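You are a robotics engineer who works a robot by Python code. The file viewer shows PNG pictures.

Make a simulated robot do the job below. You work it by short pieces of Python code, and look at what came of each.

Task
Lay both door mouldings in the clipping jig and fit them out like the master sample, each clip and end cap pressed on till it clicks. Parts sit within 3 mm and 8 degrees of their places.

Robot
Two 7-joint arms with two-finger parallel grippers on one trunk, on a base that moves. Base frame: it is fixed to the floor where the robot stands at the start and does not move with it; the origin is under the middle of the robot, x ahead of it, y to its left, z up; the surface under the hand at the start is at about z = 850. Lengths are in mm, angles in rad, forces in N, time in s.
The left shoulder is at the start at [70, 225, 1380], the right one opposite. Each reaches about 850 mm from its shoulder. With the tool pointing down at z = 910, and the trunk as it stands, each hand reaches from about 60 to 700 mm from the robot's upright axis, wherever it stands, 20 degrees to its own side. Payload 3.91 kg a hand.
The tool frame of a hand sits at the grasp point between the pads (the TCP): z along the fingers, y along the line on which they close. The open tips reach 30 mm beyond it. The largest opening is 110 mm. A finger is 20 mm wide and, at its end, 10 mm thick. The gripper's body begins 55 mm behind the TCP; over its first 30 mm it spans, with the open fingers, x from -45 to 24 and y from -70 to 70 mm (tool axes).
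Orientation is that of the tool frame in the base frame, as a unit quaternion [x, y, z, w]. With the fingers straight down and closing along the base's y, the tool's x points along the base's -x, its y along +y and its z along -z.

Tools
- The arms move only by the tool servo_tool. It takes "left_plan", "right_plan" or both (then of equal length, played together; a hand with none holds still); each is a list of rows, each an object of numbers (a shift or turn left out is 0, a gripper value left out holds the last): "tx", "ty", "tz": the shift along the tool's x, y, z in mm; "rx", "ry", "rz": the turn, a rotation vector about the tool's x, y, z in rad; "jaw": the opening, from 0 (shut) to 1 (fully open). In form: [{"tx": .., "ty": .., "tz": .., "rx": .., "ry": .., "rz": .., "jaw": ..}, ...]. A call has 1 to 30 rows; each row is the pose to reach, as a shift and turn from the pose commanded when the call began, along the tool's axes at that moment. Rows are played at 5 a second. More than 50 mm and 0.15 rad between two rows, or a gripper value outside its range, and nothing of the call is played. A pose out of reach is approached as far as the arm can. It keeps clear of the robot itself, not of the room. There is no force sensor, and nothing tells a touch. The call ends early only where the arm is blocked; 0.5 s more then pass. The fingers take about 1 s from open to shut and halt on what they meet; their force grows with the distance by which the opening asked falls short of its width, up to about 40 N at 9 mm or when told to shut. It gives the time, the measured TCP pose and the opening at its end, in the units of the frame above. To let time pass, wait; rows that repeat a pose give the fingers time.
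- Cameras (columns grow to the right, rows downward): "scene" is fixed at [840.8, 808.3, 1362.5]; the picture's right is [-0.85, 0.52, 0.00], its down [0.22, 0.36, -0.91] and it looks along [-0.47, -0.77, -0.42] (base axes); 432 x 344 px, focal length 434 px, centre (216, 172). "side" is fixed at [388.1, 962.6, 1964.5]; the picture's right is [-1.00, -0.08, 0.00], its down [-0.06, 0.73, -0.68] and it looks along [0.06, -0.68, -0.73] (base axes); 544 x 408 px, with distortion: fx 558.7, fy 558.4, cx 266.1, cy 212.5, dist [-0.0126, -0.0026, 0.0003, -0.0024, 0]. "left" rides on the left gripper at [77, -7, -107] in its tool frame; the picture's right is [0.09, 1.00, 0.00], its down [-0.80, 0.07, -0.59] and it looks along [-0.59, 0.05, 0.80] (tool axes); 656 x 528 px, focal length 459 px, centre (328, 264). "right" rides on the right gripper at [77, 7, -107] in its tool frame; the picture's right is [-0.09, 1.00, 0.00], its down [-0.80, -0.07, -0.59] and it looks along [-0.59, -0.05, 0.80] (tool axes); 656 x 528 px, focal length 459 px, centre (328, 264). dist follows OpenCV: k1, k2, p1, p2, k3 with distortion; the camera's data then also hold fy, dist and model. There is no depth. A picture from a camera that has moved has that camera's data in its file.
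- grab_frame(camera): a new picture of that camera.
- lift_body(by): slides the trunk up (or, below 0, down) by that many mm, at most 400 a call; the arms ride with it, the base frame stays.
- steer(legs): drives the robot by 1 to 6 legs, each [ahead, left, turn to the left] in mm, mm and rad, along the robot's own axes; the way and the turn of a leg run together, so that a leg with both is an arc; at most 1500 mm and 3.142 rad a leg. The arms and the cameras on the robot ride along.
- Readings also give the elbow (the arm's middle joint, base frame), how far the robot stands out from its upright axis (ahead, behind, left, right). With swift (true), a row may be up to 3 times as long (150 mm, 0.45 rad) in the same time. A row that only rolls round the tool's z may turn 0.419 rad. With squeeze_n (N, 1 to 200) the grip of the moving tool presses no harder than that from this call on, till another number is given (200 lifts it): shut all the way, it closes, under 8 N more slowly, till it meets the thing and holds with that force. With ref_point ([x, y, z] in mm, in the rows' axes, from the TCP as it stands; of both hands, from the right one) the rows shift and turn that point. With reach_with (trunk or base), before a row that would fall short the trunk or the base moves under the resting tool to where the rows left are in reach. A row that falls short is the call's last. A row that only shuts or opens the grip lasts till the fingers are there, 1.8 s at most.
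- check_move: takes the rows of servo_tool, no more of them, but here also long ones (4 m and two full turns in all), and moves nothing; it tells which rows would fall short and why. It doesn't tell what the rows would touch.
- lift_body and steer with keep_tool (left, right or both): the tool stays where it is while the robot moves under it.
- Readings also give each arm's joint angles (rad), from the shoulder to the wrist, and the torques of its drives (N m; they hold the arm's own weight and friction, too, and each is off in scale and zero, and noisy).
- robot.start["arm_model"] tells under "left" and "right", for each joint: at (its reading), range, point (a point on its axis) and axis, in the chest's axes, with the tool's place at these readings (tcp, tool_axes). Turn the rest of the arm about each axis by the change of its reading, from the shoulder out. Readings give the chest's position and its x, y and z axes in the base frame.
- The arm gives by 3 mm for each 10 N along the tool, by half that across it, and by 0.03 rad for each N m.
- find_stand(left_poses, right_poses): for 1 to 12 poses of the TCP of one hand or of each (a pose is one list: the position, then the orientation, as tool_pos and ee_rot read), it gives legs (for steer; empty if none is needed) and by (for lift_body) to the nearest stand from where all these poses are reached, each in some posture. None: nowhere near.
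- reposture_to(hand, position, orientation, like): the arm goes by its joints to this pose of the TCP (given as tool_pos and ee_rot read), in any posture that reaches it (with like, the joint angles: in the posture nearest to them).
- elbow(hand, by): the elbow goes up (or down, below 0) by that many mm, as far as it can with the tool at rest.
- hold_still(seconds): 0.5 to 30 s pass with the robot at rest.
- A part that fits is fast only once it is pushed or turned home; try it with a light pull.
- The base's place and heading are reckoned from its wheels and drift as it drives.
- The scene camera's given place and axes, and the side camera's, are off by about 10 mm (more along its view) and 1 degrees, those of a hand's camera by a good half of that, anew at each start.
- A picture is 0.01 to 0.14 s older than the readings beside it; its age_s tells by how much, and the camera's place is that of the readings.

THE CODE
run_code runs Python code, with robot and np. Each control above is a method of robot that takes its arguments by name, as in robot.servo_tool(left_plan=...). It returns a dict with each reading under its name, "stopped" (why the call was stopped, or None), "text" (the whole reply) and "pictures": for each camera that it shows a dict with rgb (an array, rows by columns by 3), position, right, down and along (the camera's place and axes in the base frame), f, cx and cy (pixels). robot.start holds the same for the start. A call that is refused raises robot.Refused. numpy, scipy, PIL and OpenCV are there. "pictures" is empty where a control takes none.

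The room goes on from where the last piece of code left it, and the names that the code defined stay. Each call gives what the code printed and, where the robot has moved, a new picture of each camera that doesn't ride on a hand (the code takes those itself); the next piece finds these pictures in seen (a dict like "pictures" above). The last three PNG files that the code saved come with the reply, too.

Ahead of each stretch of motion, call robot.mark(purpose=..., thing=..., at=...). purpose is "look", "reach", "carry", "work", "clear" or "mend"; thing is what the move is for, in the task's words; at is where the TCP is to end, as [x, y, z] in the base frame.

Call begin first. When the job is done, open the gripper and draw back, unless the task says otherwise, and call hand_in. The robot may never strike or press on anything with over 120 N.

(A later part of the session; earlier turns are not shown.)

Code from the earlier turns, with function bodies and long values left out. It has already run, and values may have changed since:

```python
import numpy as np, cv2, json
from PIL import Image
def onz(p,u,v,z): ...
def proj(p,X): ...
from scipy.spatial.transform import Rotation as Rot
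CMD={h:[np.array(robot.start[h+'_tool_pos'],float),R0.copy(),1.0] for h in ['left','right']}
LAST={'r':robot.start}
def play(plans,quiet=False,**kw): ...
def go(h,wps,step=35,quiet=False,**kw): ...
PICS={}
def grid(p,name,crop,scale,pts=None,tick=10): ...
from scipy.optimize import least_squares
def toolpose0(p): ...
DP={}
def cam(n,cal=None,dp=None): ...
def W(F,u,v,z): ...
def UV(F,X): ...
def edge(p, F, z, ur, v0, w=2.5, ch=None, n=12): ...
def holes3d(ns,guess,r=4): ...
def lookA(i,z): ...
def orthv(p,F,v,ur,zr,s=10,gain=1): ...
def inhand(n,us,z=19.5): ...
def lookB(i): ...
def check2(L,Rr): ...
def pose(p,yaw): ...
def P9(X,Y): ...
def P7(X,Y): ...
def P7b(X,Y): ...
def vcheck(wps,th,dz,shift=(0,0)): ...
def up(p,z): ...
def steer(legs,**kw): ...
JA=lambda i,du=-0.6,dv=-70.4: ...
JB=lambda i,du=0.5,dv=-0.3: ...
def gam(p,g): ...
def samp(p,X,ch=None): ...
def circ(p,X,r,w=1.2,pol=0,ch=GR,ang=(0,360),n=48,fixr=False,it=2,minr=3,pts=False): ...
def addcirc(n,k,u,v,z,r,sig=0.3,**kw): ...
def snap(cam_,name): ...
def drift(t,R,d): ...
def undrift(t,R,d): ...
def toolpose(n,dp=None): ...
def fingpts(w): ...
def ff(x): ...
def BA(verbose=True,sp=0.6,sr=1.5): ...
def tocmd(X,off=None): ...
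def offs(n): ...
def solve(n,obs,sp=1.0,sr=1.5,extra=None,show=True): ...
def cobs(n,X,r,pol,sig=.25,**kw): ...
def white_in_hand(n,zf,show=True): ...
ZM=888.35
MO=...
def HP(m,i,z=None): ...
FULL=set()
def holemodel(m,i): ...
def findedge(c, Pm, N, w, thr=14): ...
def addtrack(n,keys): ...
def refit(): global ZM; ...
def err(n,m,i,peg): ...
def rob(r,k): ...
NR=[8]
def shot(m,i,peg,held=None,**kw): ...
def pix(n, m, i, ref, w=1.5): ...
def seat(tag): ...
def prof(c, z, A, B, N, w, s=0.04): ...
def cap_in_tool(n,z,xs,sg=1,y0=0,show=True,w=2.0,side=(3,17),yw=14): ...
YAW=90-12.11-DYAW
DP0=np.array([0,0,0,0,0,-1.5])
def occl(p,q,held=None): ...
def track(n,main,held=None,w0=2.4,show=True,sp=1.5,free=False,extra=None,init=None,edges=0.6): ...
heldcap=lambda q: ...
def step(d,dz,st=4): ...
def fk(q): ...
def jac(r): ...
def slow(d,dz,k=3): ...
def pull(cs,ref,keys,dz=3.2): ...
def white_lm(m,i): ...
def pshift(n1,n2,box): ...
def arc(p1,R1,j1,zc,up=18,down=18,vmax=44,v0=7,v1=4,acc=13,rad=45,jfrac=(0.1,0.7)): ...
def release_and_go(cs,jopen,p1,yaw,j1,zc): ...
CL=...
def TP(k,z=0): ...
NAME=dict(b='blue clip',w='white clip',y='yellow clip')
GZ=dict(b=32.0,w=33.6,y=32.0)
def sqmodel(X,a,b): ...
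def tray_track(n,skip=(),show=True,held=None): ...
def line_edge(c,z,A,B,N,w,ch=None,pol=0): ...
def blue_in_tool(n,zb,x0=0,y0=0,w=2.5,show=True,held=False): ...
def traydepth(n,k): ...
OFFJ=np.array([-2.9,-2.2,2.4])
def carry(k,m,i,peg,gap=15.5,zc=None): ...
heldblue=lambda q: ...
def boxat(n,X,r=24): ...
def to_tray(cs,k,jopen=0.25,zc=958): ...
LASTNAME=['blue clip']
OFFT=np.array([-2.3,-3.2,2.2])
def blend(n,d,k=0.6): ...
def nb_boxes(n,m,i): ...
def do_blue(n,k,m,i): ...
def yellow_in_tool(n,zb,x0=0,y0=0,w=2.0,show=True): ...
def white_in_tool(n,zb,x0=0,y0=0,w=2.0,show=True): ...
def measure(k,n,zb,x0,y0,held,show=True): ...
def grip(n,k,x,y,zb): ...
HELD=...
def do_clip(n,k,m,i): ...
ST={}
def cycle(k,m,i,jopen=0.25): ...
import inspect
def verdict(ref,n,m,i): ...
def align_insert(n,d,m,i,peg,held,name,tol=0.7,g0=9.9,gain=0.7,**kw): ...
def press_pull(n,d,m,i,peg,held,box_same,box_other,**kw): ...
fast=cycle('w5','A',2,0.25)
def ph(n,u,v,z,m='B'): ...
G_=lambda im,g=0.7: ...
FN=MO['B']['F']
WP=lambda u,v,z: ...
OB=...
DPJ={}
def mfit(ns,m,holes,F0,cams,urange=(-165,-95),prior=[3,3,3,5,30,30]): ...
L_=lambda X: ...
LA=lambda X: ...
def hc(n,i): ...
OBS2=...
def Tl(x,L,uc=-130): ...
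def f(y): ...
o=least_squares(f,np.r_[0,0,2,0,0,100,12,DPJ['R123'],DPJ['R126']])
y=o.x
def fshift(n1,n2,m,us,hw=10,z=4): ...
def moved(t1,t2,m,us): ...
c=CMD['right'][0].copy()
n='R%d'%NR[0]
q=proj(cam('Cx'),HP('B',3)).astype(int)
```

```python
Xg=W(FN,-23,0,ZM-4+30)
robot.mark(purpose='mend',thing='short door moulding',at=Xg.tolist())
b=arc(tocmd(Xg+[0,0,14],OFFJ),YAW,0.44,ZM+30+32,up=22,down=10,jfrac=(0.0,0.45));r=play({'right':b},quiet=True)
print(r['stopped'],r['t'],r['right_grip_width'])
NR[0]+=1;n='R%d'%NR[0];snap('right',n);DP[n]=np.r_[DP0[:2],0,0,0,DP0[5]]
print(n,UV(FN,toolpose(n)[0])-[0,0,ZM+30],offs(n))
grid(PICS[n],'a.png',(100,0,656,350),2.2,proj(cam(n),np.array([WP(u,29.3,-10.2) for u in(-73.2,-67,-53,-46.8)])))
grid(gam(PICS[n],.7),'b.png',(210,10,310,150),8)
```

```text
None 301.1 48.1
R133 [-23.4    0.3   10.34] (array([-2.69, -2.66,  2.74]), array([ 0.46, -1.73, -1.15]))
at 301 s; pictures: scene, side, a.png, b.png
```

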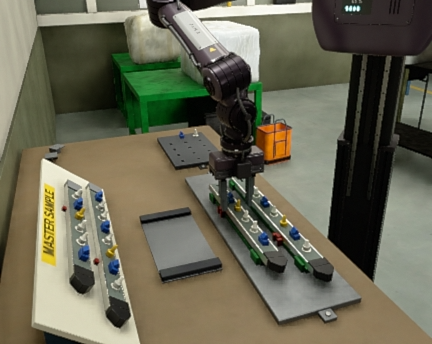

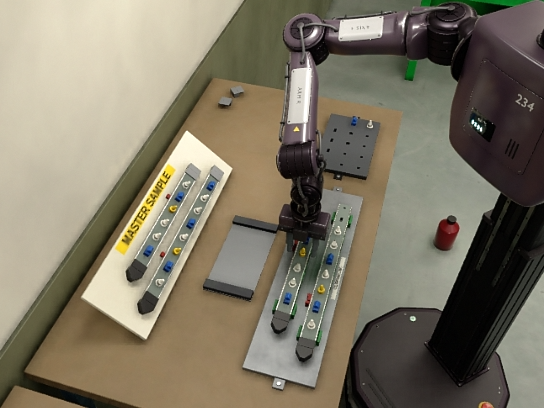

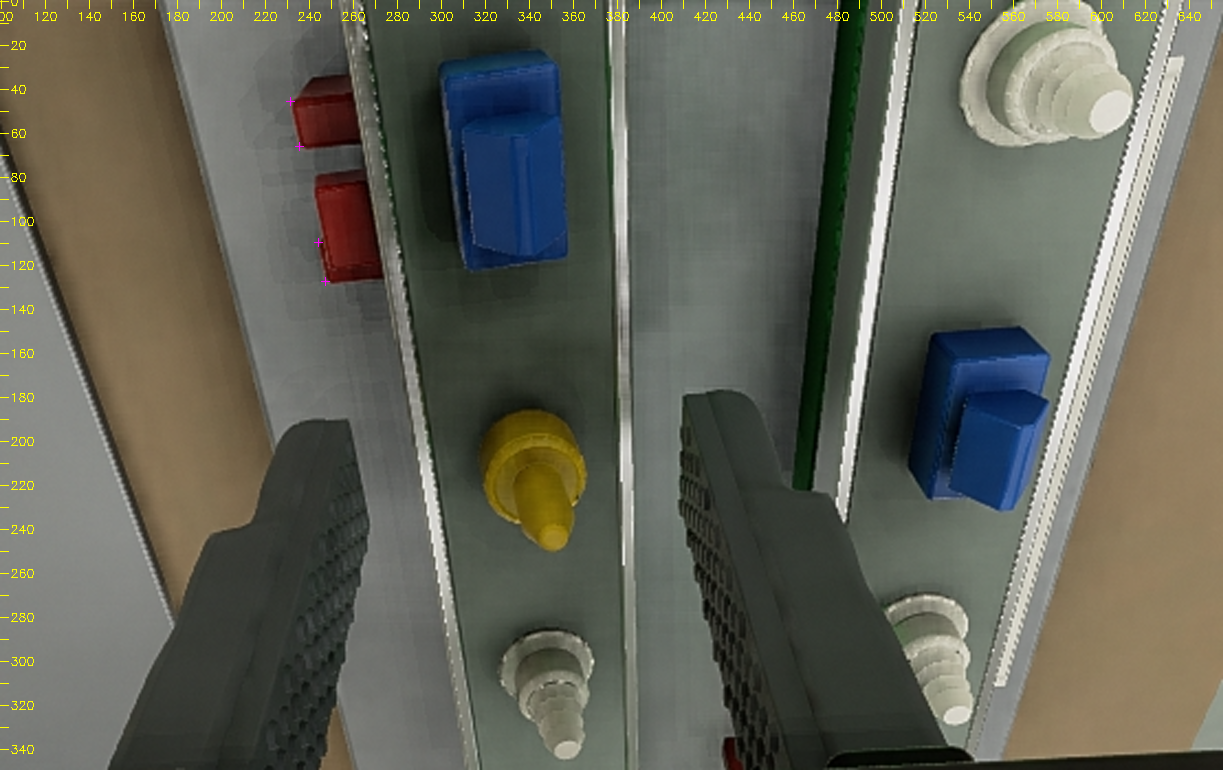

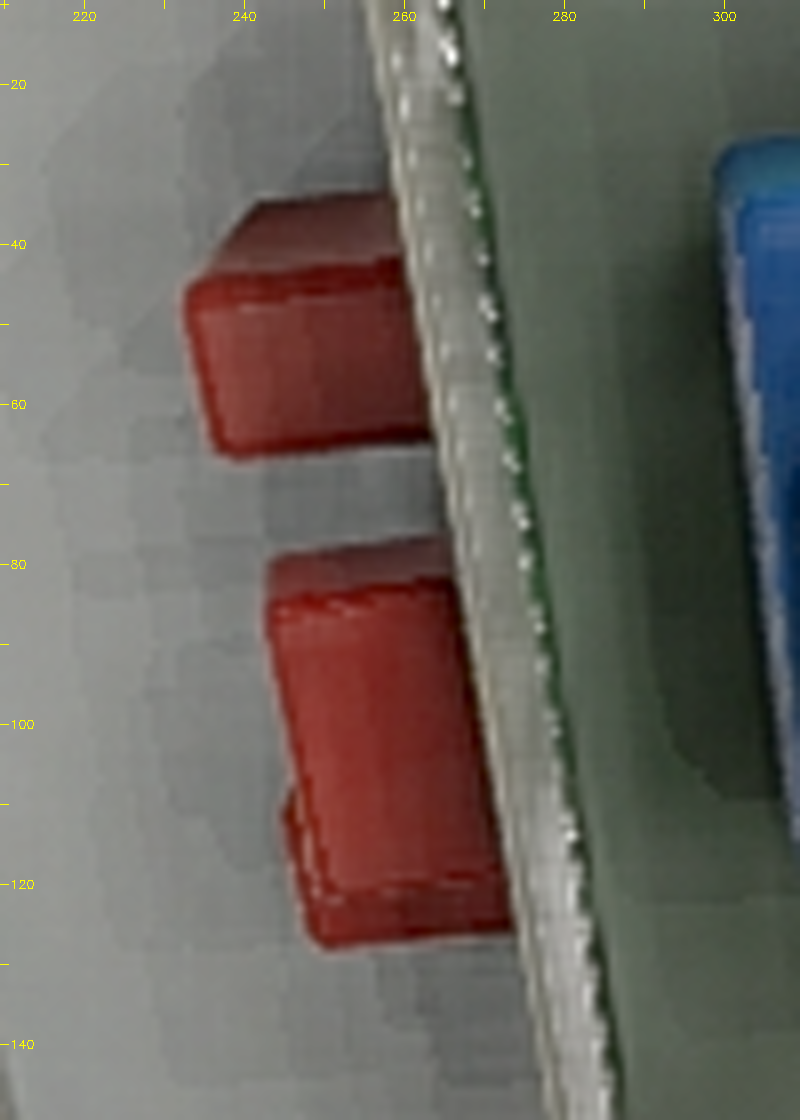

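```python
n='R133'
ps=[L_(onz(cam(n),*q,ZM-10)) for q in((232.3,46),(236.3,67),(244.7,110),(248.5,128))];print(ps)
for z in(-3,-2,-1):
    print(z,[L_(onz(cam(n),*q,ZM+z)) for q in((242.5,85),(248.5,122))],L_(onz(cam(n),243,79,ZM+z-6.5)),L_(onz(cam(n),243,79,ZM+z-4.6)))
n='R101'
print('seated');print([L_(onz(cam(n),*q,ZM-10)) for q in((229,38),(233,59.5),(242.5,104),(246,122))],[L_(onz(cam(n),*q,ZM-7.4)) for q in((240.8,66.5),(246.5,104.5))],L_(onz(cam(n),244,61.3,ZM-14)),L_(onz(cam(n),244,61.3,ZM-12)))
n='R133'
print('edges',[L_(onz(cam(n),*q,ZM+4.3)) for q in((259,30),(264,68),(274,130))],[L_(onz(cam(n),*q,ZM)) for q in((384,30),(386,150))])
```

```text
[array([-73.07,  29.1 , -10.  ]), array([-66.8 ,  29.12, -10.  ]), array([-52.9,  29.1, -10. ]), array([-46.59,  28.99, -10.  ])]
-3 [array([-62.92,  26.71,  -3.  ]), array([-51.08,  27.05,  -3.  ])] [-63.08  27.58  -9.5 ] [-63.55  27.18  -7.6 ]
-2 [array([-63.18,  26.49,  -2.  ]), array([-51.42,  26.83,  -2.  ])] [-63.33  27.37  -8.5 ] [-63.8   26.96  -6.6 ]
-1 [array([-63.44,  26.27,  -1.  ]), array([-51.76,  26.61,  -1.  ])] [-63.58  27.16  -7.5 ] [-64.05  26.75  -5.6 ]
seated
[array([-73.6 ,  29.34, -10.  ]), array([-67.32,  29.42, -10.  ]), array([-53.19,  29.2 , -10.  ]), array([-47.01,  29.22, -10.  ])] [array([-65.6 ,  26.82,  -7.4 ]), array([-53.69,  27.33,  -7.4 ])] [-65.63  26.83 -14.  ] [-66.06  26.43 -12.  ]
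edges [array([-79.17,  17.57,   4.3 ]), array([-69.08,  17.87,   4.3 ]), array([-50.37,  17.84,   4.3 ])] [array([-75.51, -17.64,   0.  ]), array([-39.  , -17.86,   0.  ])]
at 301 s; pictures: none, as the robot has not moved
```

```python
c=CMD['right'][0].copy();g=c-FN[2]*1.9+[0,0,-14.5]
robot.mark(purpose='mend',thing='short door moulding',at=W(FN,-26,-1.5,ZM+26).tolist())
r=go('right',[(c-FN[2]*1.4+[0,0,-7],None,None,50),(g+[0,0,2.5],None,None,50),(g,None,None,50),(g,None,0.0)],quiet=True)
print(r['stopped'],r['right_grip_width'],L_(toolpose0({**PICS['R133']})[0]) if 0 else '')
r=play({'right':[(g-FN[1]*s,CMD['right'][1],0.0) for s in(1.1,1.9,2.3)]},quiet=True)
NR[0]+=1;n='R%d'%NR[0];snap('right',n);DP[n]=np.r_[DP0[:2],0,0,0,DP0[5]]
print(n,UV(FN,toolpose(n)[0])-[0,0,ZM+30],offs(n),r['right_joint torques'][0])
grid(PICS[n],'a.png',(100,0,656,350),2.2,proj(cam(n),np.array([WP(u,29.3,-10.2) for u in(-73.2,-67,-53,-46.8)])))
grid(gam(PICS[n],.7),'b.png',(200,20,300,160),8)
```

```text
None 36.1 
R134 [-26.16  -0.24  -3.59] (array([-1.47, -3.39,  3.31]), array([-2.02, -3.32, -0.91])) 19.63
at 304 s; pictures: scene, side, a.png, b.png
```

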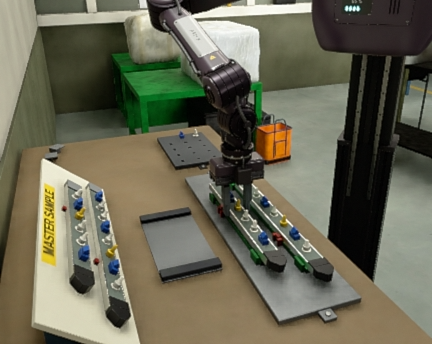

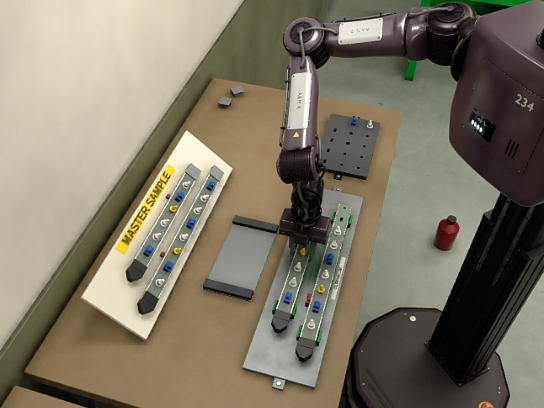

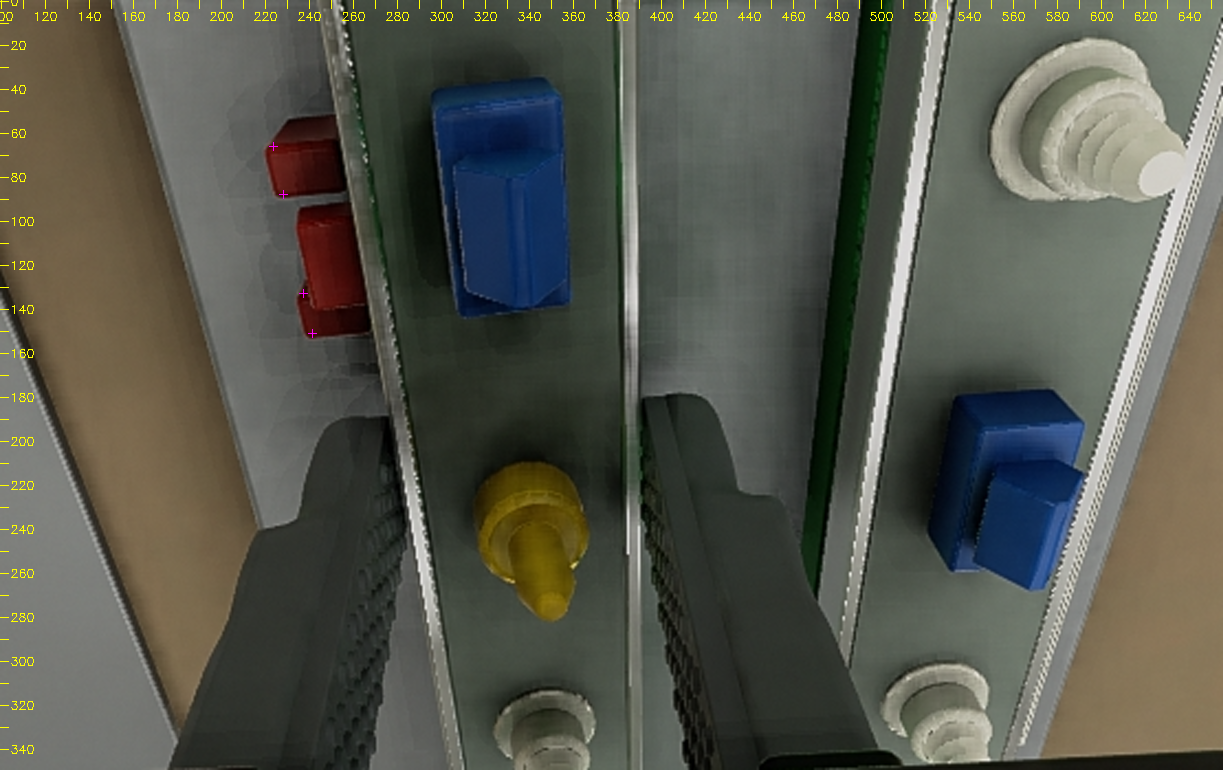

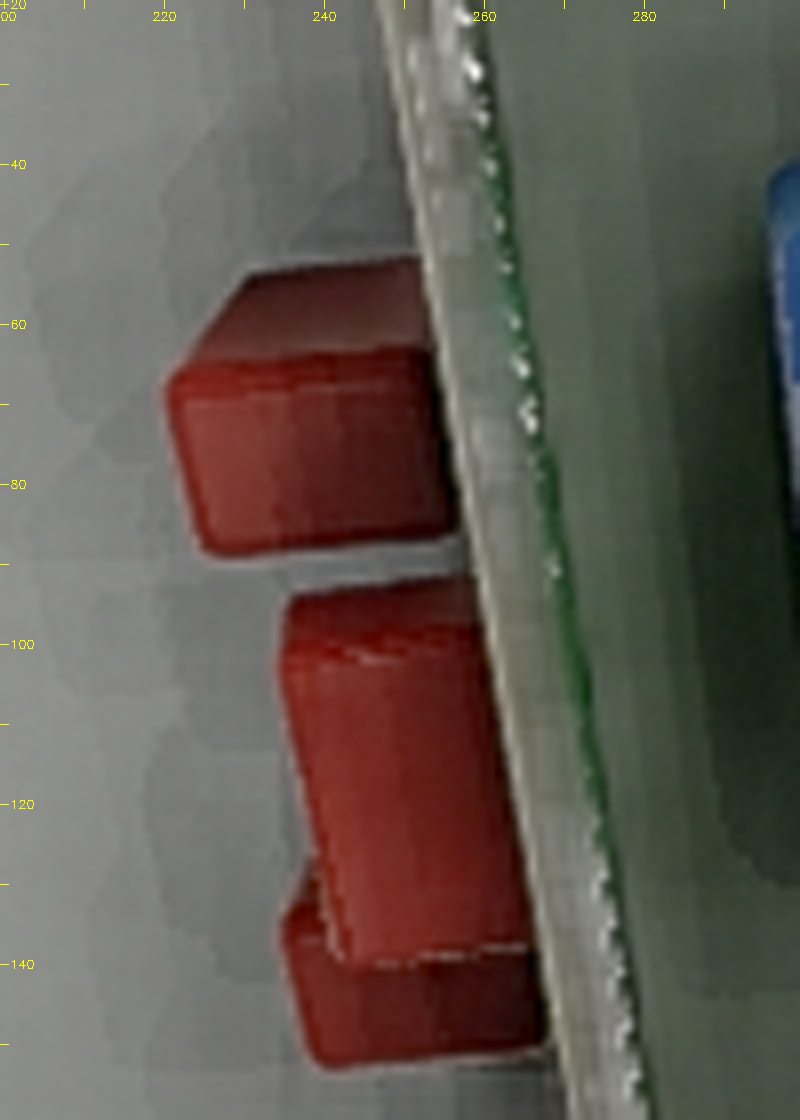

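```python
n='R134'
ps=np.array([L_(onz(cam(n),*q,ZM-10)) for q in((220,67),(224.7,89.5),(234.7,134.5),(238.5,153))]);print(ps)
o=np.r_[ps[:,0].mean()+59.85,ps[:,1].mean()-29.1,0];print('cam offset',o)
for z in(-4,-3,-2):
    print(z,[L_(onz(cam(n),*q,ZM+z))-o for q in((234,101.5),(241.5,140.5))],L_(onz(cam(n),235.5,94,ZM+z-6.5))-o)
print('edges',[L_(onz(cam(n),*q,ZM+4.))-o for q in((249.5,35),(257.5,85),(269,150))],[L_(onz(cam(n),*q,ZM))-o for q in((389.5,30),(390.5,150))])
seat('v')
for a,b in(('w','v'),('112','v')):
    print(a,b,'B +u',moved(a,b,'B',(100,195)))
```

```text
[[-73.12  30.39 -10.  ]
 [-66.66  30.42 -10.  ]
 [-52.56  30.29 -10.  ]
 [-46.26  30.33 -10.  ]]
cam offset [0.2  1.26 0.  ]
-4 [array([-64.85,  25.62,  -4.  ]), array([-52.88,  25.77,  -4.  ])] [-65.14  26.28 -10.5 ]
-3 [array([-65.14,  25.38,  -3.  ]), array([-53.26,  25.52,  -3.  ])] [-65.42  26.04  -9.5 ]
-2 [array([-65.43,  25.13,  -2.  ]), array([-53.64,  25.28,  -2.  ])] [-65.7   25.81  -8.5 ]
edges [array([-83.39,  16.24,   4.  ]), array([-71.03,  16.38,   4.  ]), array([-52.4 ,  16.25,   4.  ])] [array([-80.91, -19.67,   0.  ]), array([-47.9 , -19.81,   0.  ])]
A {}
B {}
w v B +u (array([-1.91, -0.4 , -0.22]), array([-1.73, -0.35]))
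112 v B +u (array([-1.41, -2.85,  1.29]), array([-2.44, -3.11]))
at 304 s; pictures: none, as the robot has not moved
```

```python
c=CMD['right'][0].copy()
r=play({'right':[(c-FN[1]*s,CMD['right'][1],0.0) for s in(.35,.5)]},quiet=True)
NR[0]+=1;n='R%d'%NR[0];snap('right',n);DP[n]=np.r_[DP0[:2],0,0,0,DP0[5]]
print(n,UV(FN,toolpose(n)[0])-[0,0,ZM+30],offs(n),r['right_joint torques'][0])
print(pshift('R134',n,(215,50,248,92)),pshift('R134',n,(300,40,360,140)))
grid(gam(PICS[n],.7),'b.png',(200,20,300,160),8)
```

```text
R135 [-26.39  -0.17  -3.87] (array([-1.35, -3.13,  3.03]), array([-1.76, -3.6 , -1.06])) 17.84
[0.13 0.61] [-0.09  0.11]
at 305 s; pictures: scene, side, b.png
```

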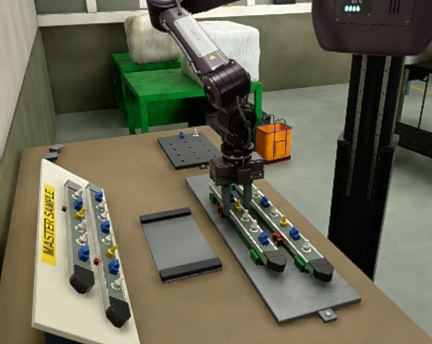

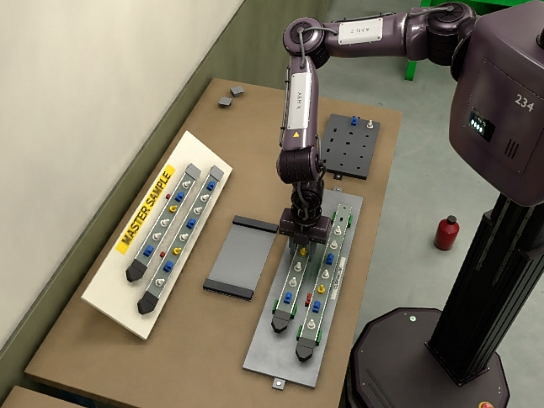

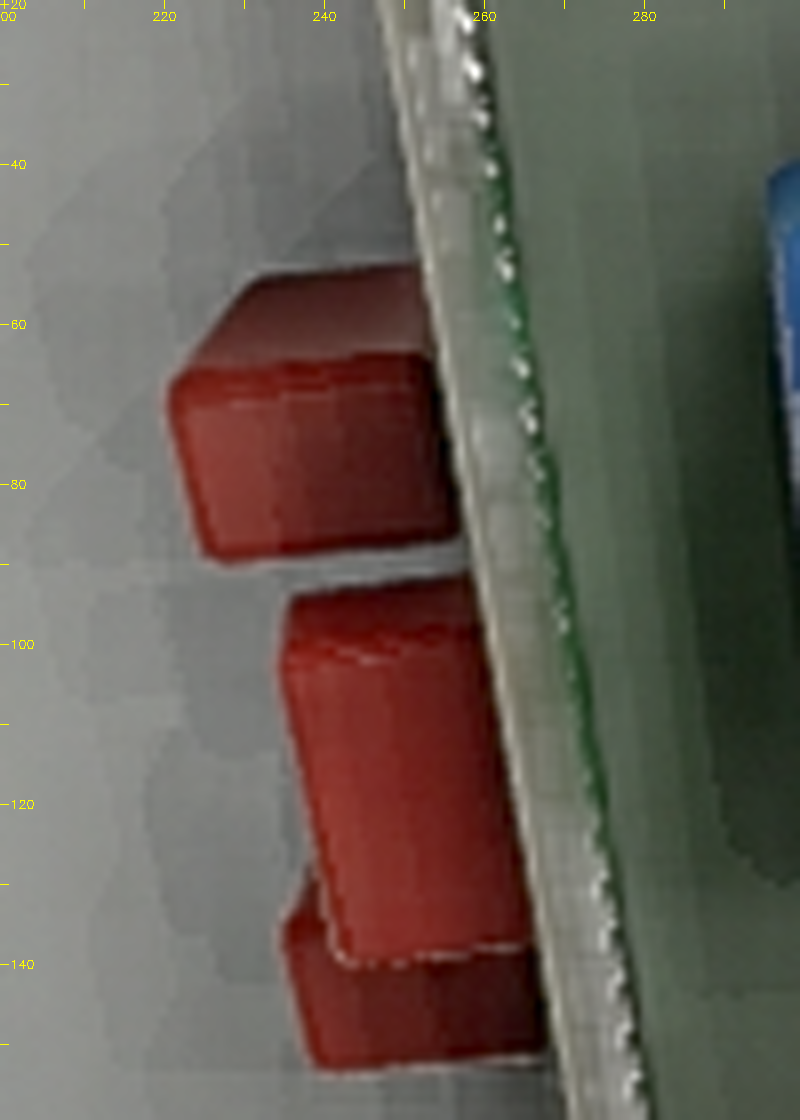

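```python
c=CMD['right'][0].copy()
robot.mark(purpose='clear',thing='short door moulding',at=toolpose(n)[0].tolist())
r=go('right',[(c,None,0.43)],quiet=True)
NR[0]+=1;n='R%d'%NR[0];snap('right',n);DP[n]=np.r_[DP0[:2],0,0,0,DP0[5]]
print(n,UV(FN,toolpose(n)[0])-[0,0,ZM+30],offs(n),r['right_grip_width'])
seat('u')
for a,b in(('v','u'),('112','u')):
    print(a,b,'B +u',moved(a,b,'B',(100,195)),'mid',moved(a,b,'B',(10,80)))
grid(PICS[n],'a.png',(100,0,656,350),2.2,proj(cam(n),np.array([WP(u,29.3,-10.2) for u in(-73.2,-67,-53,-46.8)])))
```

```text
R136 [-26.26  -1.26  -5.1 ] (array([-2.38, -2.77,  1.8 ]), array([-2.34,  1.26, -1.8 ])) 46.8
A {}
B {}
v u B +u (array([-1.36,  2.23, -3.22]), array([1.23, 2.87])) mid (array([-0.55,  2.69, -2.4 ]), array([1.61, 3.1 ]))
112 u B +u (array([-1.19, -0.82,  0.02]), array([-1.21, -0.82])) mid (array([-0.21, -0.83,  0.17]), array([-0.36, -0.86]))
at 306 s; pictures: scene, side, a.png
```

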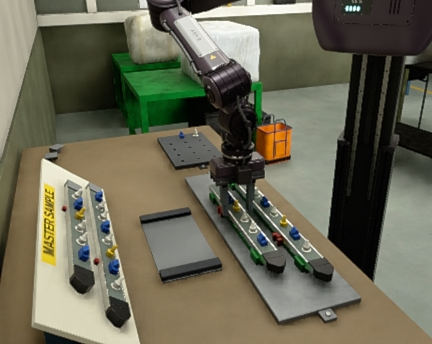

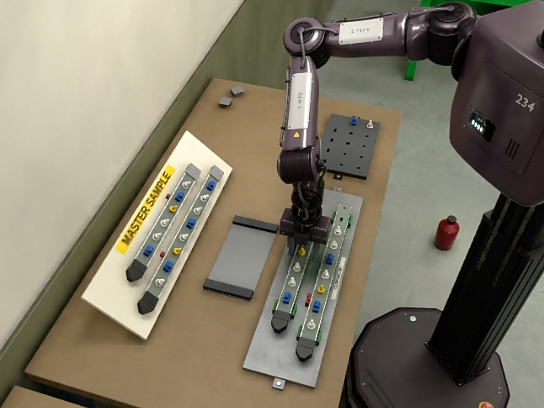

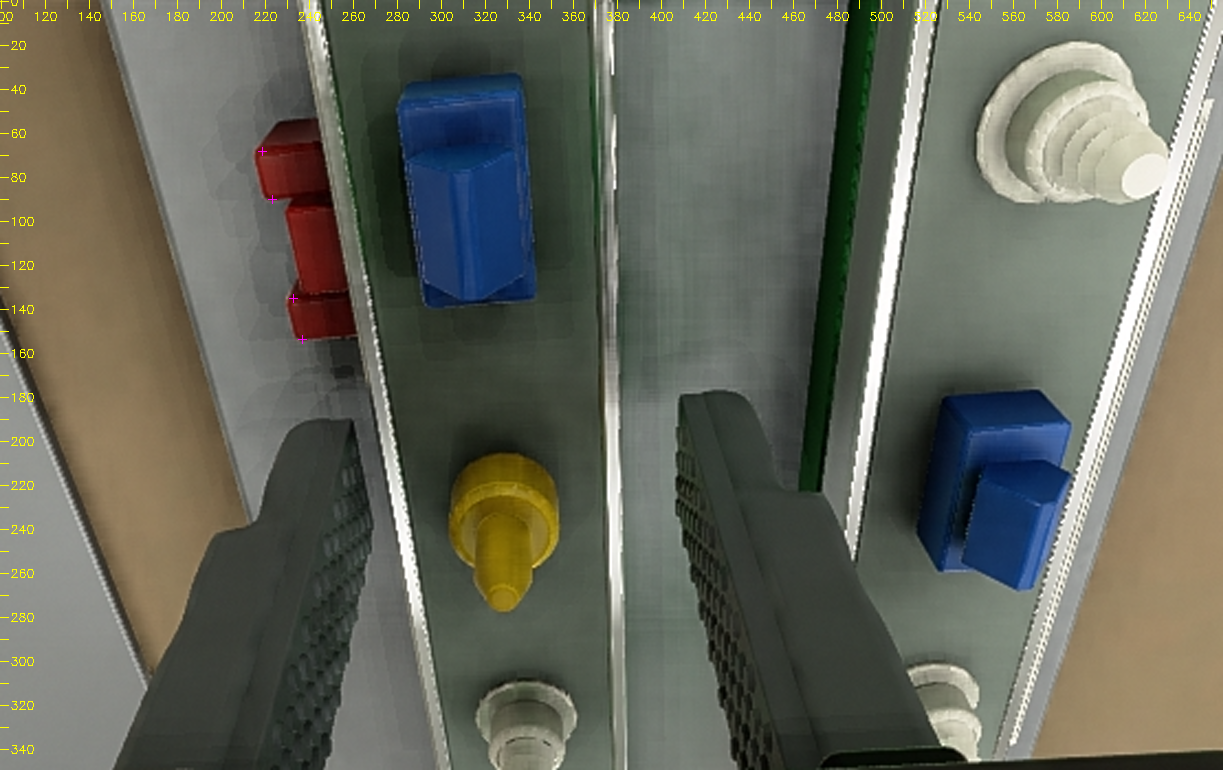

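```python
MO['B']['F']=(FN[0]-0.6*FN[1]-0.4*FN[2],FN[1],FN[2])
FA0=MO['A']['F'];MO['A']['F']=(FA0[0]+0.9*FA0[1]+0.1*FA0[2],FA0[1],FA0[2]);print('A in nest frame',L_(MO['A']['F'][0]))
def press_pull(n,d,m,i,peg,held,box_same,box_other,hbox=(322,195,350,250),dzs=None,**kw):
    c=CMD['right'][0].copy();oz=offs(n)[0][2];gap=-d[2]
    zs=c[2]+oz-min(max(gap,0),1.5)      # the hand's height with the part home
    go('right',[(np.r_[c[:2],zs-2.6-7.8],None,None,2.8)],quiet=True)
    n,d=shot(m,i,peg,held=held,show=False,**kw);print('pressed: torque1',LAST['r']['right_joint torques'][0]);ref=n
    zs=CMD['right'][0][2]+offs(n)[0][2];cs=np.r_[c[:2],zs-2.6]
    for dz in dzs or((4.6,6.0) if m=='A' else (3.6,4.8)):
        n=pull(cs,ref,[],dz=dz)
        a,b,h=pshift(ref,n,box_same),pshift(ref,n,box_other),pshift(ref,n,hbox)
        fast=abs(a[1]-h[1])<0.7 and abs(a[0]-h[0])<1.2 and np.linalg.norm(b)>1.8
        print('pull shifts px: same moulding',a,'other',b,'part in hand',h,'FAST' if fast else 'UNSURE')
        if np.linalg.norm(b)>1.8: break
    return cs,ref,n,fast
k='w6'
robot.mark(purpose='reach',thing=NAME[k[0]],at=TP(k,GZ[k[0]]).tolist());LASTNAME[0]=NAME[k[0]]
b=arc(tocmd(TP(k,GZ[k[0]]+24),OFFT),YAW,0.25,960,up=34,down=14,jfrac=(0.2,0.7));r=play({'right':b},quiet=True)
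NR[0]+=1;n='R%d'%NR[0];snap('right',n);print(n,r['stopped'],'t',r['t'],offs(n)[0],r['right_joint angles']);tray_track(n,skip=(k,));ST['n']=n
grid(PICS[n],'a.png',(0,0,656,400),1.2,proj(cam(n),np.array([TP(x) for x in CL])))
seat(str(NR[0]))
fast=do_clip(n,k,'B',1);print(fast)
```

```text
A in nest frame [  -0.46  -69.83 -888.05]
R137 None t 310.6 [-2.77 -3.13  2.98] [1.021, 2.22, -2.428, 1.784, -0.246, 0.115, 0.264]
R137 dp [ 0.38 -0.81 -0.05 -0.05  0.   -0.43] sd z 0.54 {'b3h0.30': [-0.0, -0.0]}
A {0: [1.0, 1.9, 2.9]}
B {0: [-0.1, 1.1, 0.2], 1: [-0.1, 1.3, -0.2]}
R137 zb 57.93 {'x': -0.35, 'y': 0.29, 'xt': -0.52, 'yt': 0.24, 'rt': 2.23, 'nb': 27.0}
R138 dp [ 0.47 -0.64 -0.01 -0.02 -0.01 -0.36] sd z 0.52 {'b3h0.20': [-0.0, -0.0]}
R138 w 11.5 zb 33.29 None
R138 zb 33.29 {'x': -0.24, 'y': 0.06, 'xt': 0.58, 'yt': 0.08, 'rt': 2.23, 'nb': 21.0}
Traceback (most recent call last):
  File "code134", line 22, in <module>
    fast=do_clip(n,k,'B',1);print(fast)
  File "code97", line 40, in do_clip
    q=traydepth(n,k);x,y=measure(k,n,zb,q[0],0,True)
                         ~~~~~~~^^^^^^^^^^^^^^^^^^^^
  File "code97", line 15, in measure
    o=white_in_tool(n,zb,x0,y0,w=1.19 if held else 2.4,show=show);assert abs(o['xt']-o['x']+.2)<.9,o
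                                                                         ^^^^^^^^^^^^^^^^^^^^^^^^^
AssertionError: {'x': np.float64(-0.24010322401585849), 'y': np.float64(0.06365324178853148), 'xt': np.float64(0.5826825494688133), 'yt': np.float64(0.07646011279205278), 'rt': 2.227, 'nb': 21}
at 312 s; pictures: scene, side, a.png
```

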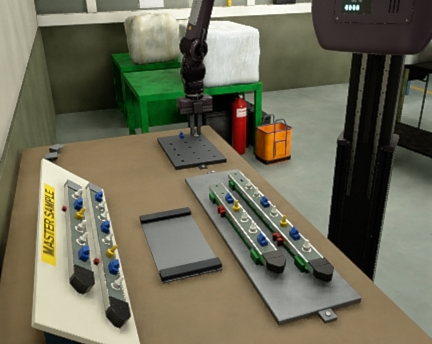

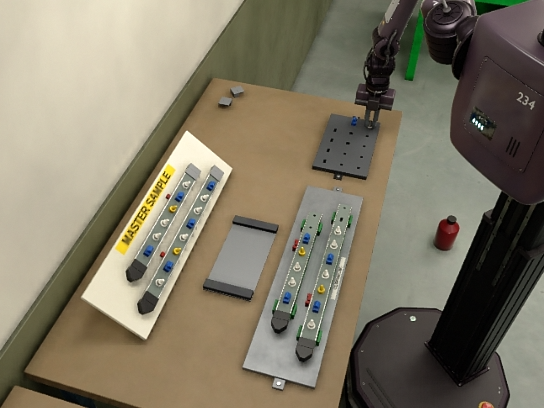

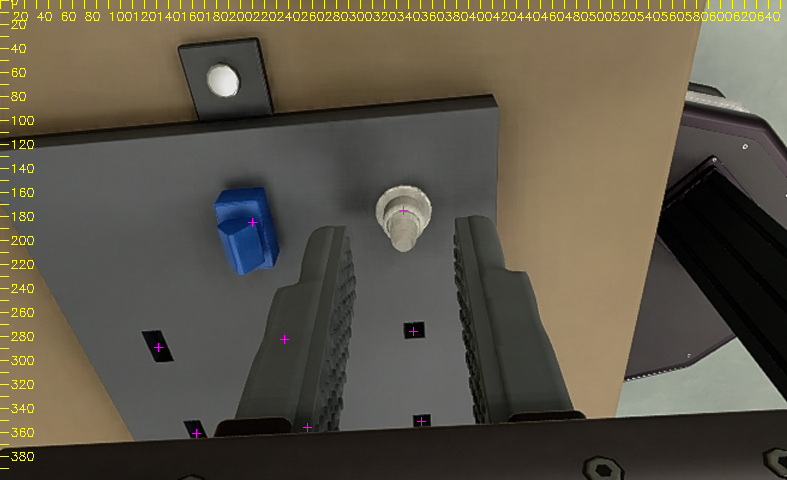

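```python
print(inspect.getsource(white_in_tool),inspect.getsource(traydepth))
Image.fromarray(np.hstack([G_(grid(PICS[x],None,(290,160,385,270),6)) for x in('R122','R138')])).save('a.png')
print(traydepth('R138','w6'),offs('R138'))
for zb in(32.3,33.3,34.3):
    for x0 in(-.2,.6): white_in_tool('R138',zb,x0,0,w=1.19)
```

```text
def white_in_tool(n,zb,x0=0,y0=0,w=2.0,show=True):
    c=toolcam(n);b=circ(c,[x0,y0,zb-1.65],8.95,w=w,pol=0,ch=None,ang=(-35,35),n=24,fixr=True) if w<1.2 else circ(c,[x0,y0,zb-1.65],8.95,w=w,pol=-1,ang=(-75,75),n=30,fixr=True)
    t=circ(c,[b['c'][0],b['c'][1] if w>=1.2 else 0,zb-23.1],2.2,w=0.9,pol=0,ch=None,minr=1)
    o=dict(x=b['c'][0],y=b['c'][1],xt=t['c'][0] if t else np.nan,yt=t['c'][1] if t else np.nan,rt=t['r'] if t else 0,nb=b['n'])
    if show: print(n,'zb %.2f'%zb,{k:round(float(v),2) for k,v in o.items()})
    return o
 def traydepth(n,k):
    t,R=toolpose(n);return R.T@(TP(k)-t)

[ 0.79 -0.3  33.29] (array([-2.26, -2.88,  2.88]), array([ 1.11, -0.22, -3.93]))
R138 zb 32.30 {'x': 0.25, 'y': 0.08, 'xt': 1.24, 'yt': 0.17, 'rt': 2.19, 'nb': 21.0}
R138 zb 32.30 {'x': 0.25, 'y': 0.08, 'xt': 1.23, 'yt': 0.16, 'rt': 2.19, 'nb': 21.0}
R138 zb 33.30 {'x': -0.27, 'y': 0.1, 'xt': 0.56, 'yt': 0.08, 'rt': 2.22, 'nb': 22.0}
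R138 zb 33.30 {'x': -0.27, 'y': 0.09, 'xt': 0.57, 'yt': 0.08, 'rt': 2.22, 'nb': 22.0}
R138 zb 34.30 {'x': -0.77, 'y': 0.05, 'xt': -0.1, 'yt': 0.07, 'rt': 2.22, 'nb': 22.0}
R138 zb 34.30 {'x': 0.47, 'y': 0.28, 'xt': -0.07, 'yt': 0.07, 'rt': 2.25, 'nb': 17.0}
at 312 s; pictures: a.png
```

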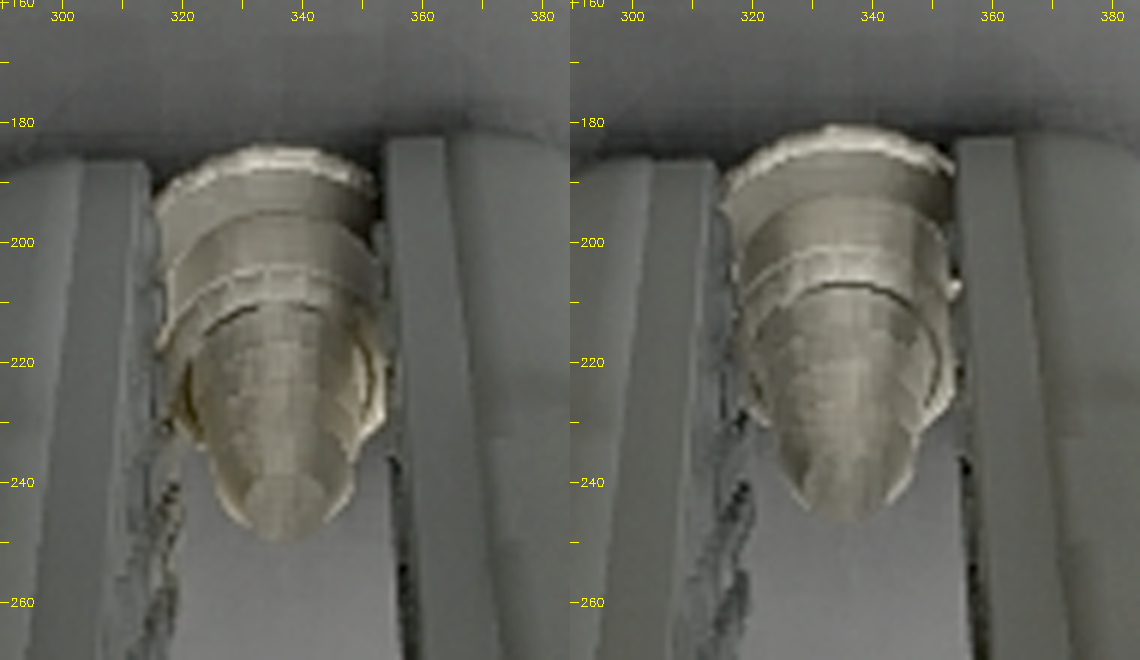

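```python
k='w6';m,i='B',1;zb=33.29;peg=[0.55,0.08,zb];held=HELD['w'];ST.update(peg=peg)
carry(k,m,i,peg)
n,d=shot(m,i,peg,held=held,free=True);ST.update(n=n,d=d)
o=white_in_tool(n,zb,1.0,0,w=1.19);print('clip shift in hand px',pshift('R138',n,(322,195,350,240)))
assert np.abs(pshift('R138',n,(322,195,350,240))).max()<1.2
n,d,ok=align_insert(n,d,m,i,peg,held,'white clip');print('in:',ok);ST.update(n=n,d=d)
if ok:
    cs,ref,n,fast=press_pull(n,d,m,i,peg,held,*nb_boxes(n,m,i));FULL.add((m,i));ST.update(cs=cs,ref=ref,n=n)
    Image.fromarray(np.hstack([grid(PICS[x],None,(60,0,656,330),1.3) for x in(ref,n)])).save('b.png')
```

```text
carried None t 317.0 w 11.5 [1.182, 1.138, -1.787, 2.011, -1.103, -0.382, 1.58]
R139 dp [-0.96  0.7   0.81  0.26 -0.23 -3.  ] sh [ 0.7 -0.6] sd [0.07 0.08 0.2 ] | A1 n21 -0.04 -0.02 | B0 n32 0.01 0.01 | B1 n12 -0.01 -0.04 | B+ m-0.05 s0.04 | B- m-0.10 s0.33
R139 move needed u -0.10 v 0.56 | flange gap 16.62 off [-3.48 -1.98  3.52] [-0.17 -1.66 -5.44]
R139 zb 33.29 {'x': 1.13, 'y': 0.17, 'xt': 0.59, 'yt': 0.13, 'rt': 2.18, 'nb': 23.0}
clip shift in hand px [-0.54  0.16]
R140 move needed u -0.32 v 0.14 | flange gap 9.16 off [-3.5  -2.11  2.78] [-0.54 -0.04 -5.58]
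R141 dp [-0.59  0.07  1.37  0.02  0.23 -2.68] sh [-0.  0.] sd [0.06 0.05 0.16] | A1 n23 -0.12 0.03 | B0 n32 -0.02 0.00 | B+ m-0.05 s0.13 | B- m-0.05 s0.31
R141 move needed u 0.08 v 0.39 | flange gap 2.17 off [-3.91 -2.2   4.65] [-0.78 -1.1  -4.73]
torque1 13.71
in: True
R142 move needed u 0.07 v 0.05 | flange gap 0.70 off [-3.64 -2.26 10.44] [-0.99 -2.88 -4.34]
pressed: torque1 7.35
pull: rise by readings 2.6 torque1 14.86 w 11.5
pull shifts px: same moulding [-0.11  0.35] other [-2.86 -4.37] part in hand [0.14 0.09] FAST
at 321 s; pictures: scene, side, b.png
```

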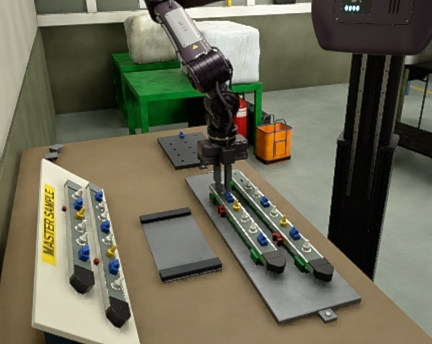

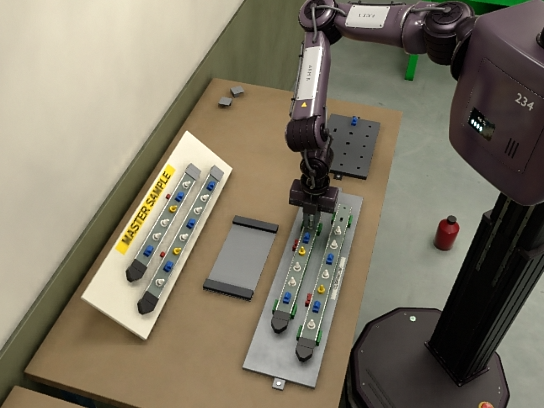

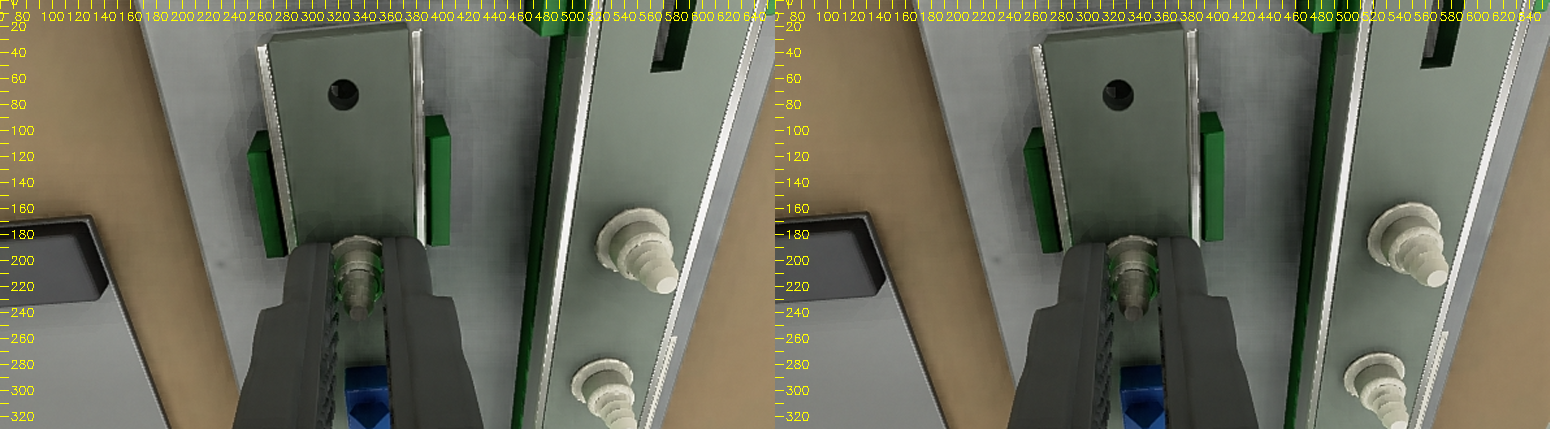

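```python
n=to_tray(ST['cs'],'b4',0.25);ST['n']=n
grid(PICS[n],'a.png',(0,0,656,400),1.2,proj(cam(n),np.array([TP(x) for x in CL])))
tag=str(NR[0]);seat(tag)
mb=moved('137',tag,'B',(-35,130));print('B',mb,'A',moved('137',tag,'A',(-35,130)))
assert abs(mb[0][2])<0.6
fast=do_clip(n,'b4','A',1);print(fast)
```

```text
R144 None t 326.4 [-3.61 -2.3   2.12] [1.075, 2.171, -2.339, 1.7, -0.374, 0.152, 0.288]
R144 dp [ 0.17  0.38  0.04  0.02 -0.   -0.09] sd z 0.58 {'w6h0.10': [-0.0, 0.0]}
A {0: [-0.5, 1.4, -0.1]}
B {0: [-0.4, 1.1, 0.0]}
B (array([-0.03,  0.02,  0.01]), array([-0.04,  0.02])) A (array([ 0.03,  0.  , -0.01]), array([0.03, 0.01]))
R144 zb 55.57 {'x': 0.5, 'y': -1.23, 'width': 14.04, 'yaw': -7.94, 'yaw2': -12.23, 'xridge': 0.67}
R145 dp [ 0.55  0.32  0.53  0.25  0.04 -0.54] sd z 0.46 {'w5h0.20': [-0.1, 0.4], 'w6h0.11': [0.0, -0.2]}
R145 w 12.6 zb 31.73 None
R145 zb 31.73 {'x': 0.01, 'y': 0.11, 'width': 13.81, 'yaw': -3.23, 'yaw2': 60.95, 'xridge': 0.05}
carried None t 332.7 w 12.6 [1.176, 1.232, -1.953, 2.232, -1.002, -0.543, 1.644]
R146 dp [-1.39  1.27 -0.07  0.06  0.01 -2.9 ] sh [ 0.13 -0.31] sd [0.11 0.08 0.32] | A0 n32 -0.00 0.01 | A+ m0.05 s0.20 | A- m-0.26 s0.17 | B0 n32 -0.00 -0.01
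R146 move needed u 0.25 v 1.00 | flange gap 15.24 off [-3.82 -2.17  2.14] [-1.81  3.59 -4.9 ]
R146 zb 31.73 {'x': 0.04, 'y': 0.01, 'width': 13.78, 'yaw': -1.62, 'yaw2': 72.66, 'xridge': 0.04}
R146 move needed u 0.25 v 1.00 | flange gap 15.24 off [-3.82 -2.17  2.14] [-1.81  3.59 -4.9 ]
R147 move needed u -0.70 v 0.99 | flange gap 10.12 off [-4.46 -1.51  2.36] [-1.33  3.05 -4.52]
R148 move needed u 0.06 v -0.53 | flange gap 9.21 off [-3.62 -2.02  1.68] [-1.68  3.44 -4.42]
R149 dp [-1.8   1.2   0.88  0.02 -0.48 -2.71] sh [-0. -0.] sd [0.05 0.05 0.14] | A0 n32 0.00 0.01 | A+ m0.00 s0.08 | A- m-0.20 s0.14 | B0 n32 -0.03 -0.01
R149 move needed u 0.18 v -0.28 | flange gap 1.52 off [-3.54 -2.27  2.9 ] [ 0.17  3.16 -5.25]
torque1 10.84
in: True
R150 move needed u -0.06 v -0.00 | flange gap -0.02 off [-3.82 -1.86 10.36] [-3.35  1.15 -6.15]
pressed: torque1 6.85
pull: rise by readings 3.3 torque1 11.94 w 12.6
pull shifts px: same moulding [0.06 0.28] other [ 0.68 -3.86] part in hand [0.   0.05] FAST
True
at 337 s; pictures: scene, side, a.png, b.png
```

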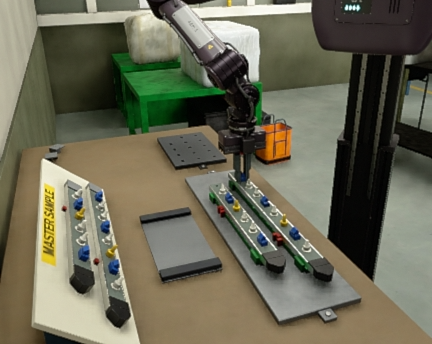

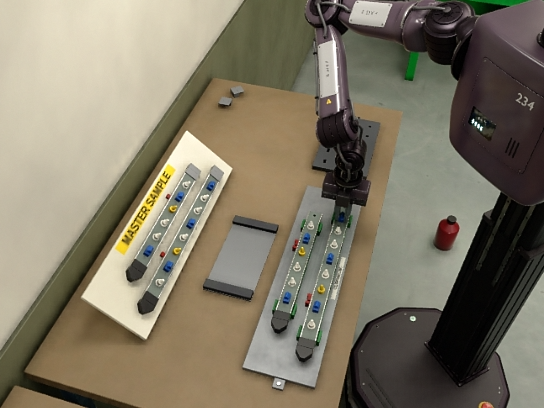

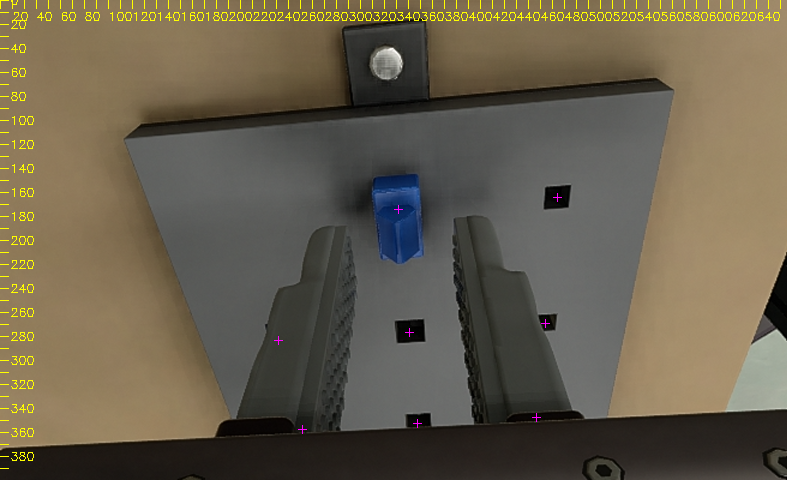

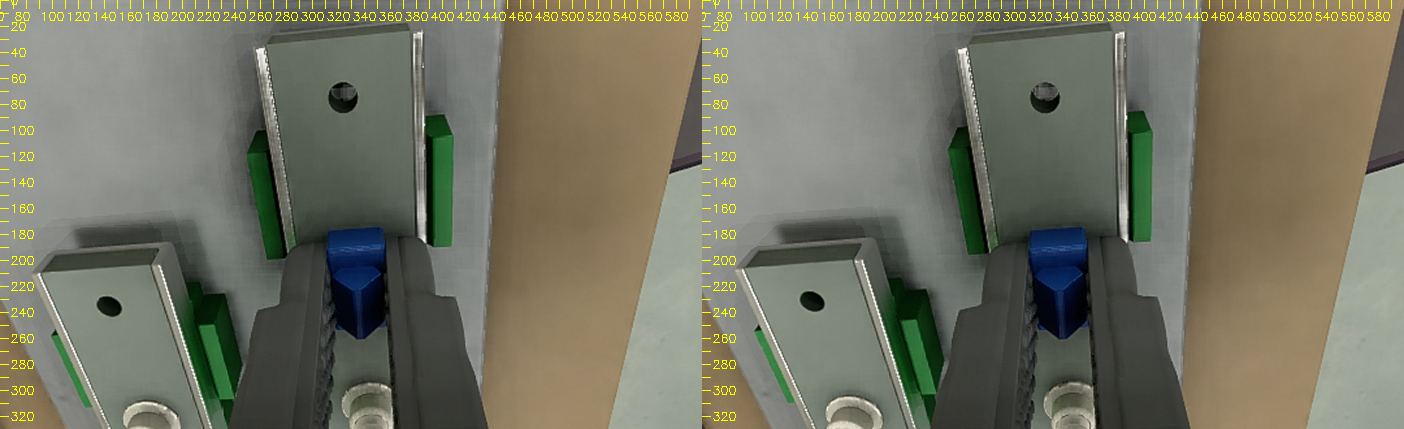

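```python
snap('side','Sp');snap('scene','Cp')
c=cam('Sp')
print('bottle',[onz(c,443,247,0).round(),onz(c,452,219,200).round(),onz(c,452,219,250).round()])
print('table corners',[onz(c,*q,850).round() for q in((403,110),(212,78),(333,403),(28,368))])
print('green leg',onz(c,408,78,0).round())
for z in(150,200,250): print(z,'base',[onz(c,*q,z).round() for q in((362,326),(400,308),(352,365),(440,310),(514,405),(425,345),(460,375),(485,378))])
th=np.radians(np.arange(0,360,10));b=np.array([-86.1,56])
pts=np.vstack([np.c_[b[0]+265*np.cos(th),b[1]+265*np.sin(th),0*th+200],np.c_[-32+265*np.cos(th),-144+265*np.sin(th),0*th]])
grid(PICS['Sp'],'a.png',(0,0,544,408),2.4,proj(c,pts))
grid(gam(PICS['R137'],.6),'b.png',(300,0,656,360),3)
print([k for k in PICS if k[0] in'RL'][:40])
```

```text
bottle [array([-297., -707.,    0.]), array([-287., -696.,  200.]), array([-267., -649.,  250.])]
table corners [array([  52., -559.,  850.]), array([ 702., -686.,  850.]), array([283., 460., 850.]), array([935., 435., 850.])]
green leg [ -265. -2066.     0.]
150 base [array([ 110., -167.,  150.]), array([ -39., -259.,  150.]), array([150.,  -5., 150.]), array([-191., -262.,  150.]), array([-392.,   99.,  150.]), array([-117., -106.,  150.]), array([-226.,    3.,  150.]), array([-312.,    8.,  150.])]
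200 base [array([ 117., -136.,  200.]), array([ -27., -225.,  200.]), array([157.,  22., 200.]), array([-175., -228.,  200.]), array([-371.,  123.,  200.]), array([-103.,  -76.,  200.]), array([-209.,   30.,  200.]), array([-293.,   34.,  200.])]
250 base [array([ 125., -105.,  250.]), array([ -15., -191.,  250.]), array([164.,  49., 250.]), array([-159., -194.,  250.]), array([-349.,  147.,  250.]), array([-89., -47., 250.]), array([-192.,   56.,  250.]), array([-273.,   61.,  250.])]
['L0', 'R0', 'L1', 'L2', 'L3', 'L4', 'L5', 'L6', 'L7', 'L8', 'L9', 'L10', 'L11', 'L12', 'L13', 'L14', 'R1', 'L15', 'R2', 'R3', 'R4', 'R5', 'R6', 'R7', 'R8', 'R9', 'R10', 'R11', 'R12', 'R13', 'R14', 'R15', 'R16', 'R17', 'R18', 'R19', 'R20', 'R21', 'R22', 'R23']
at 337 s; pictures: a.png, b.png
```

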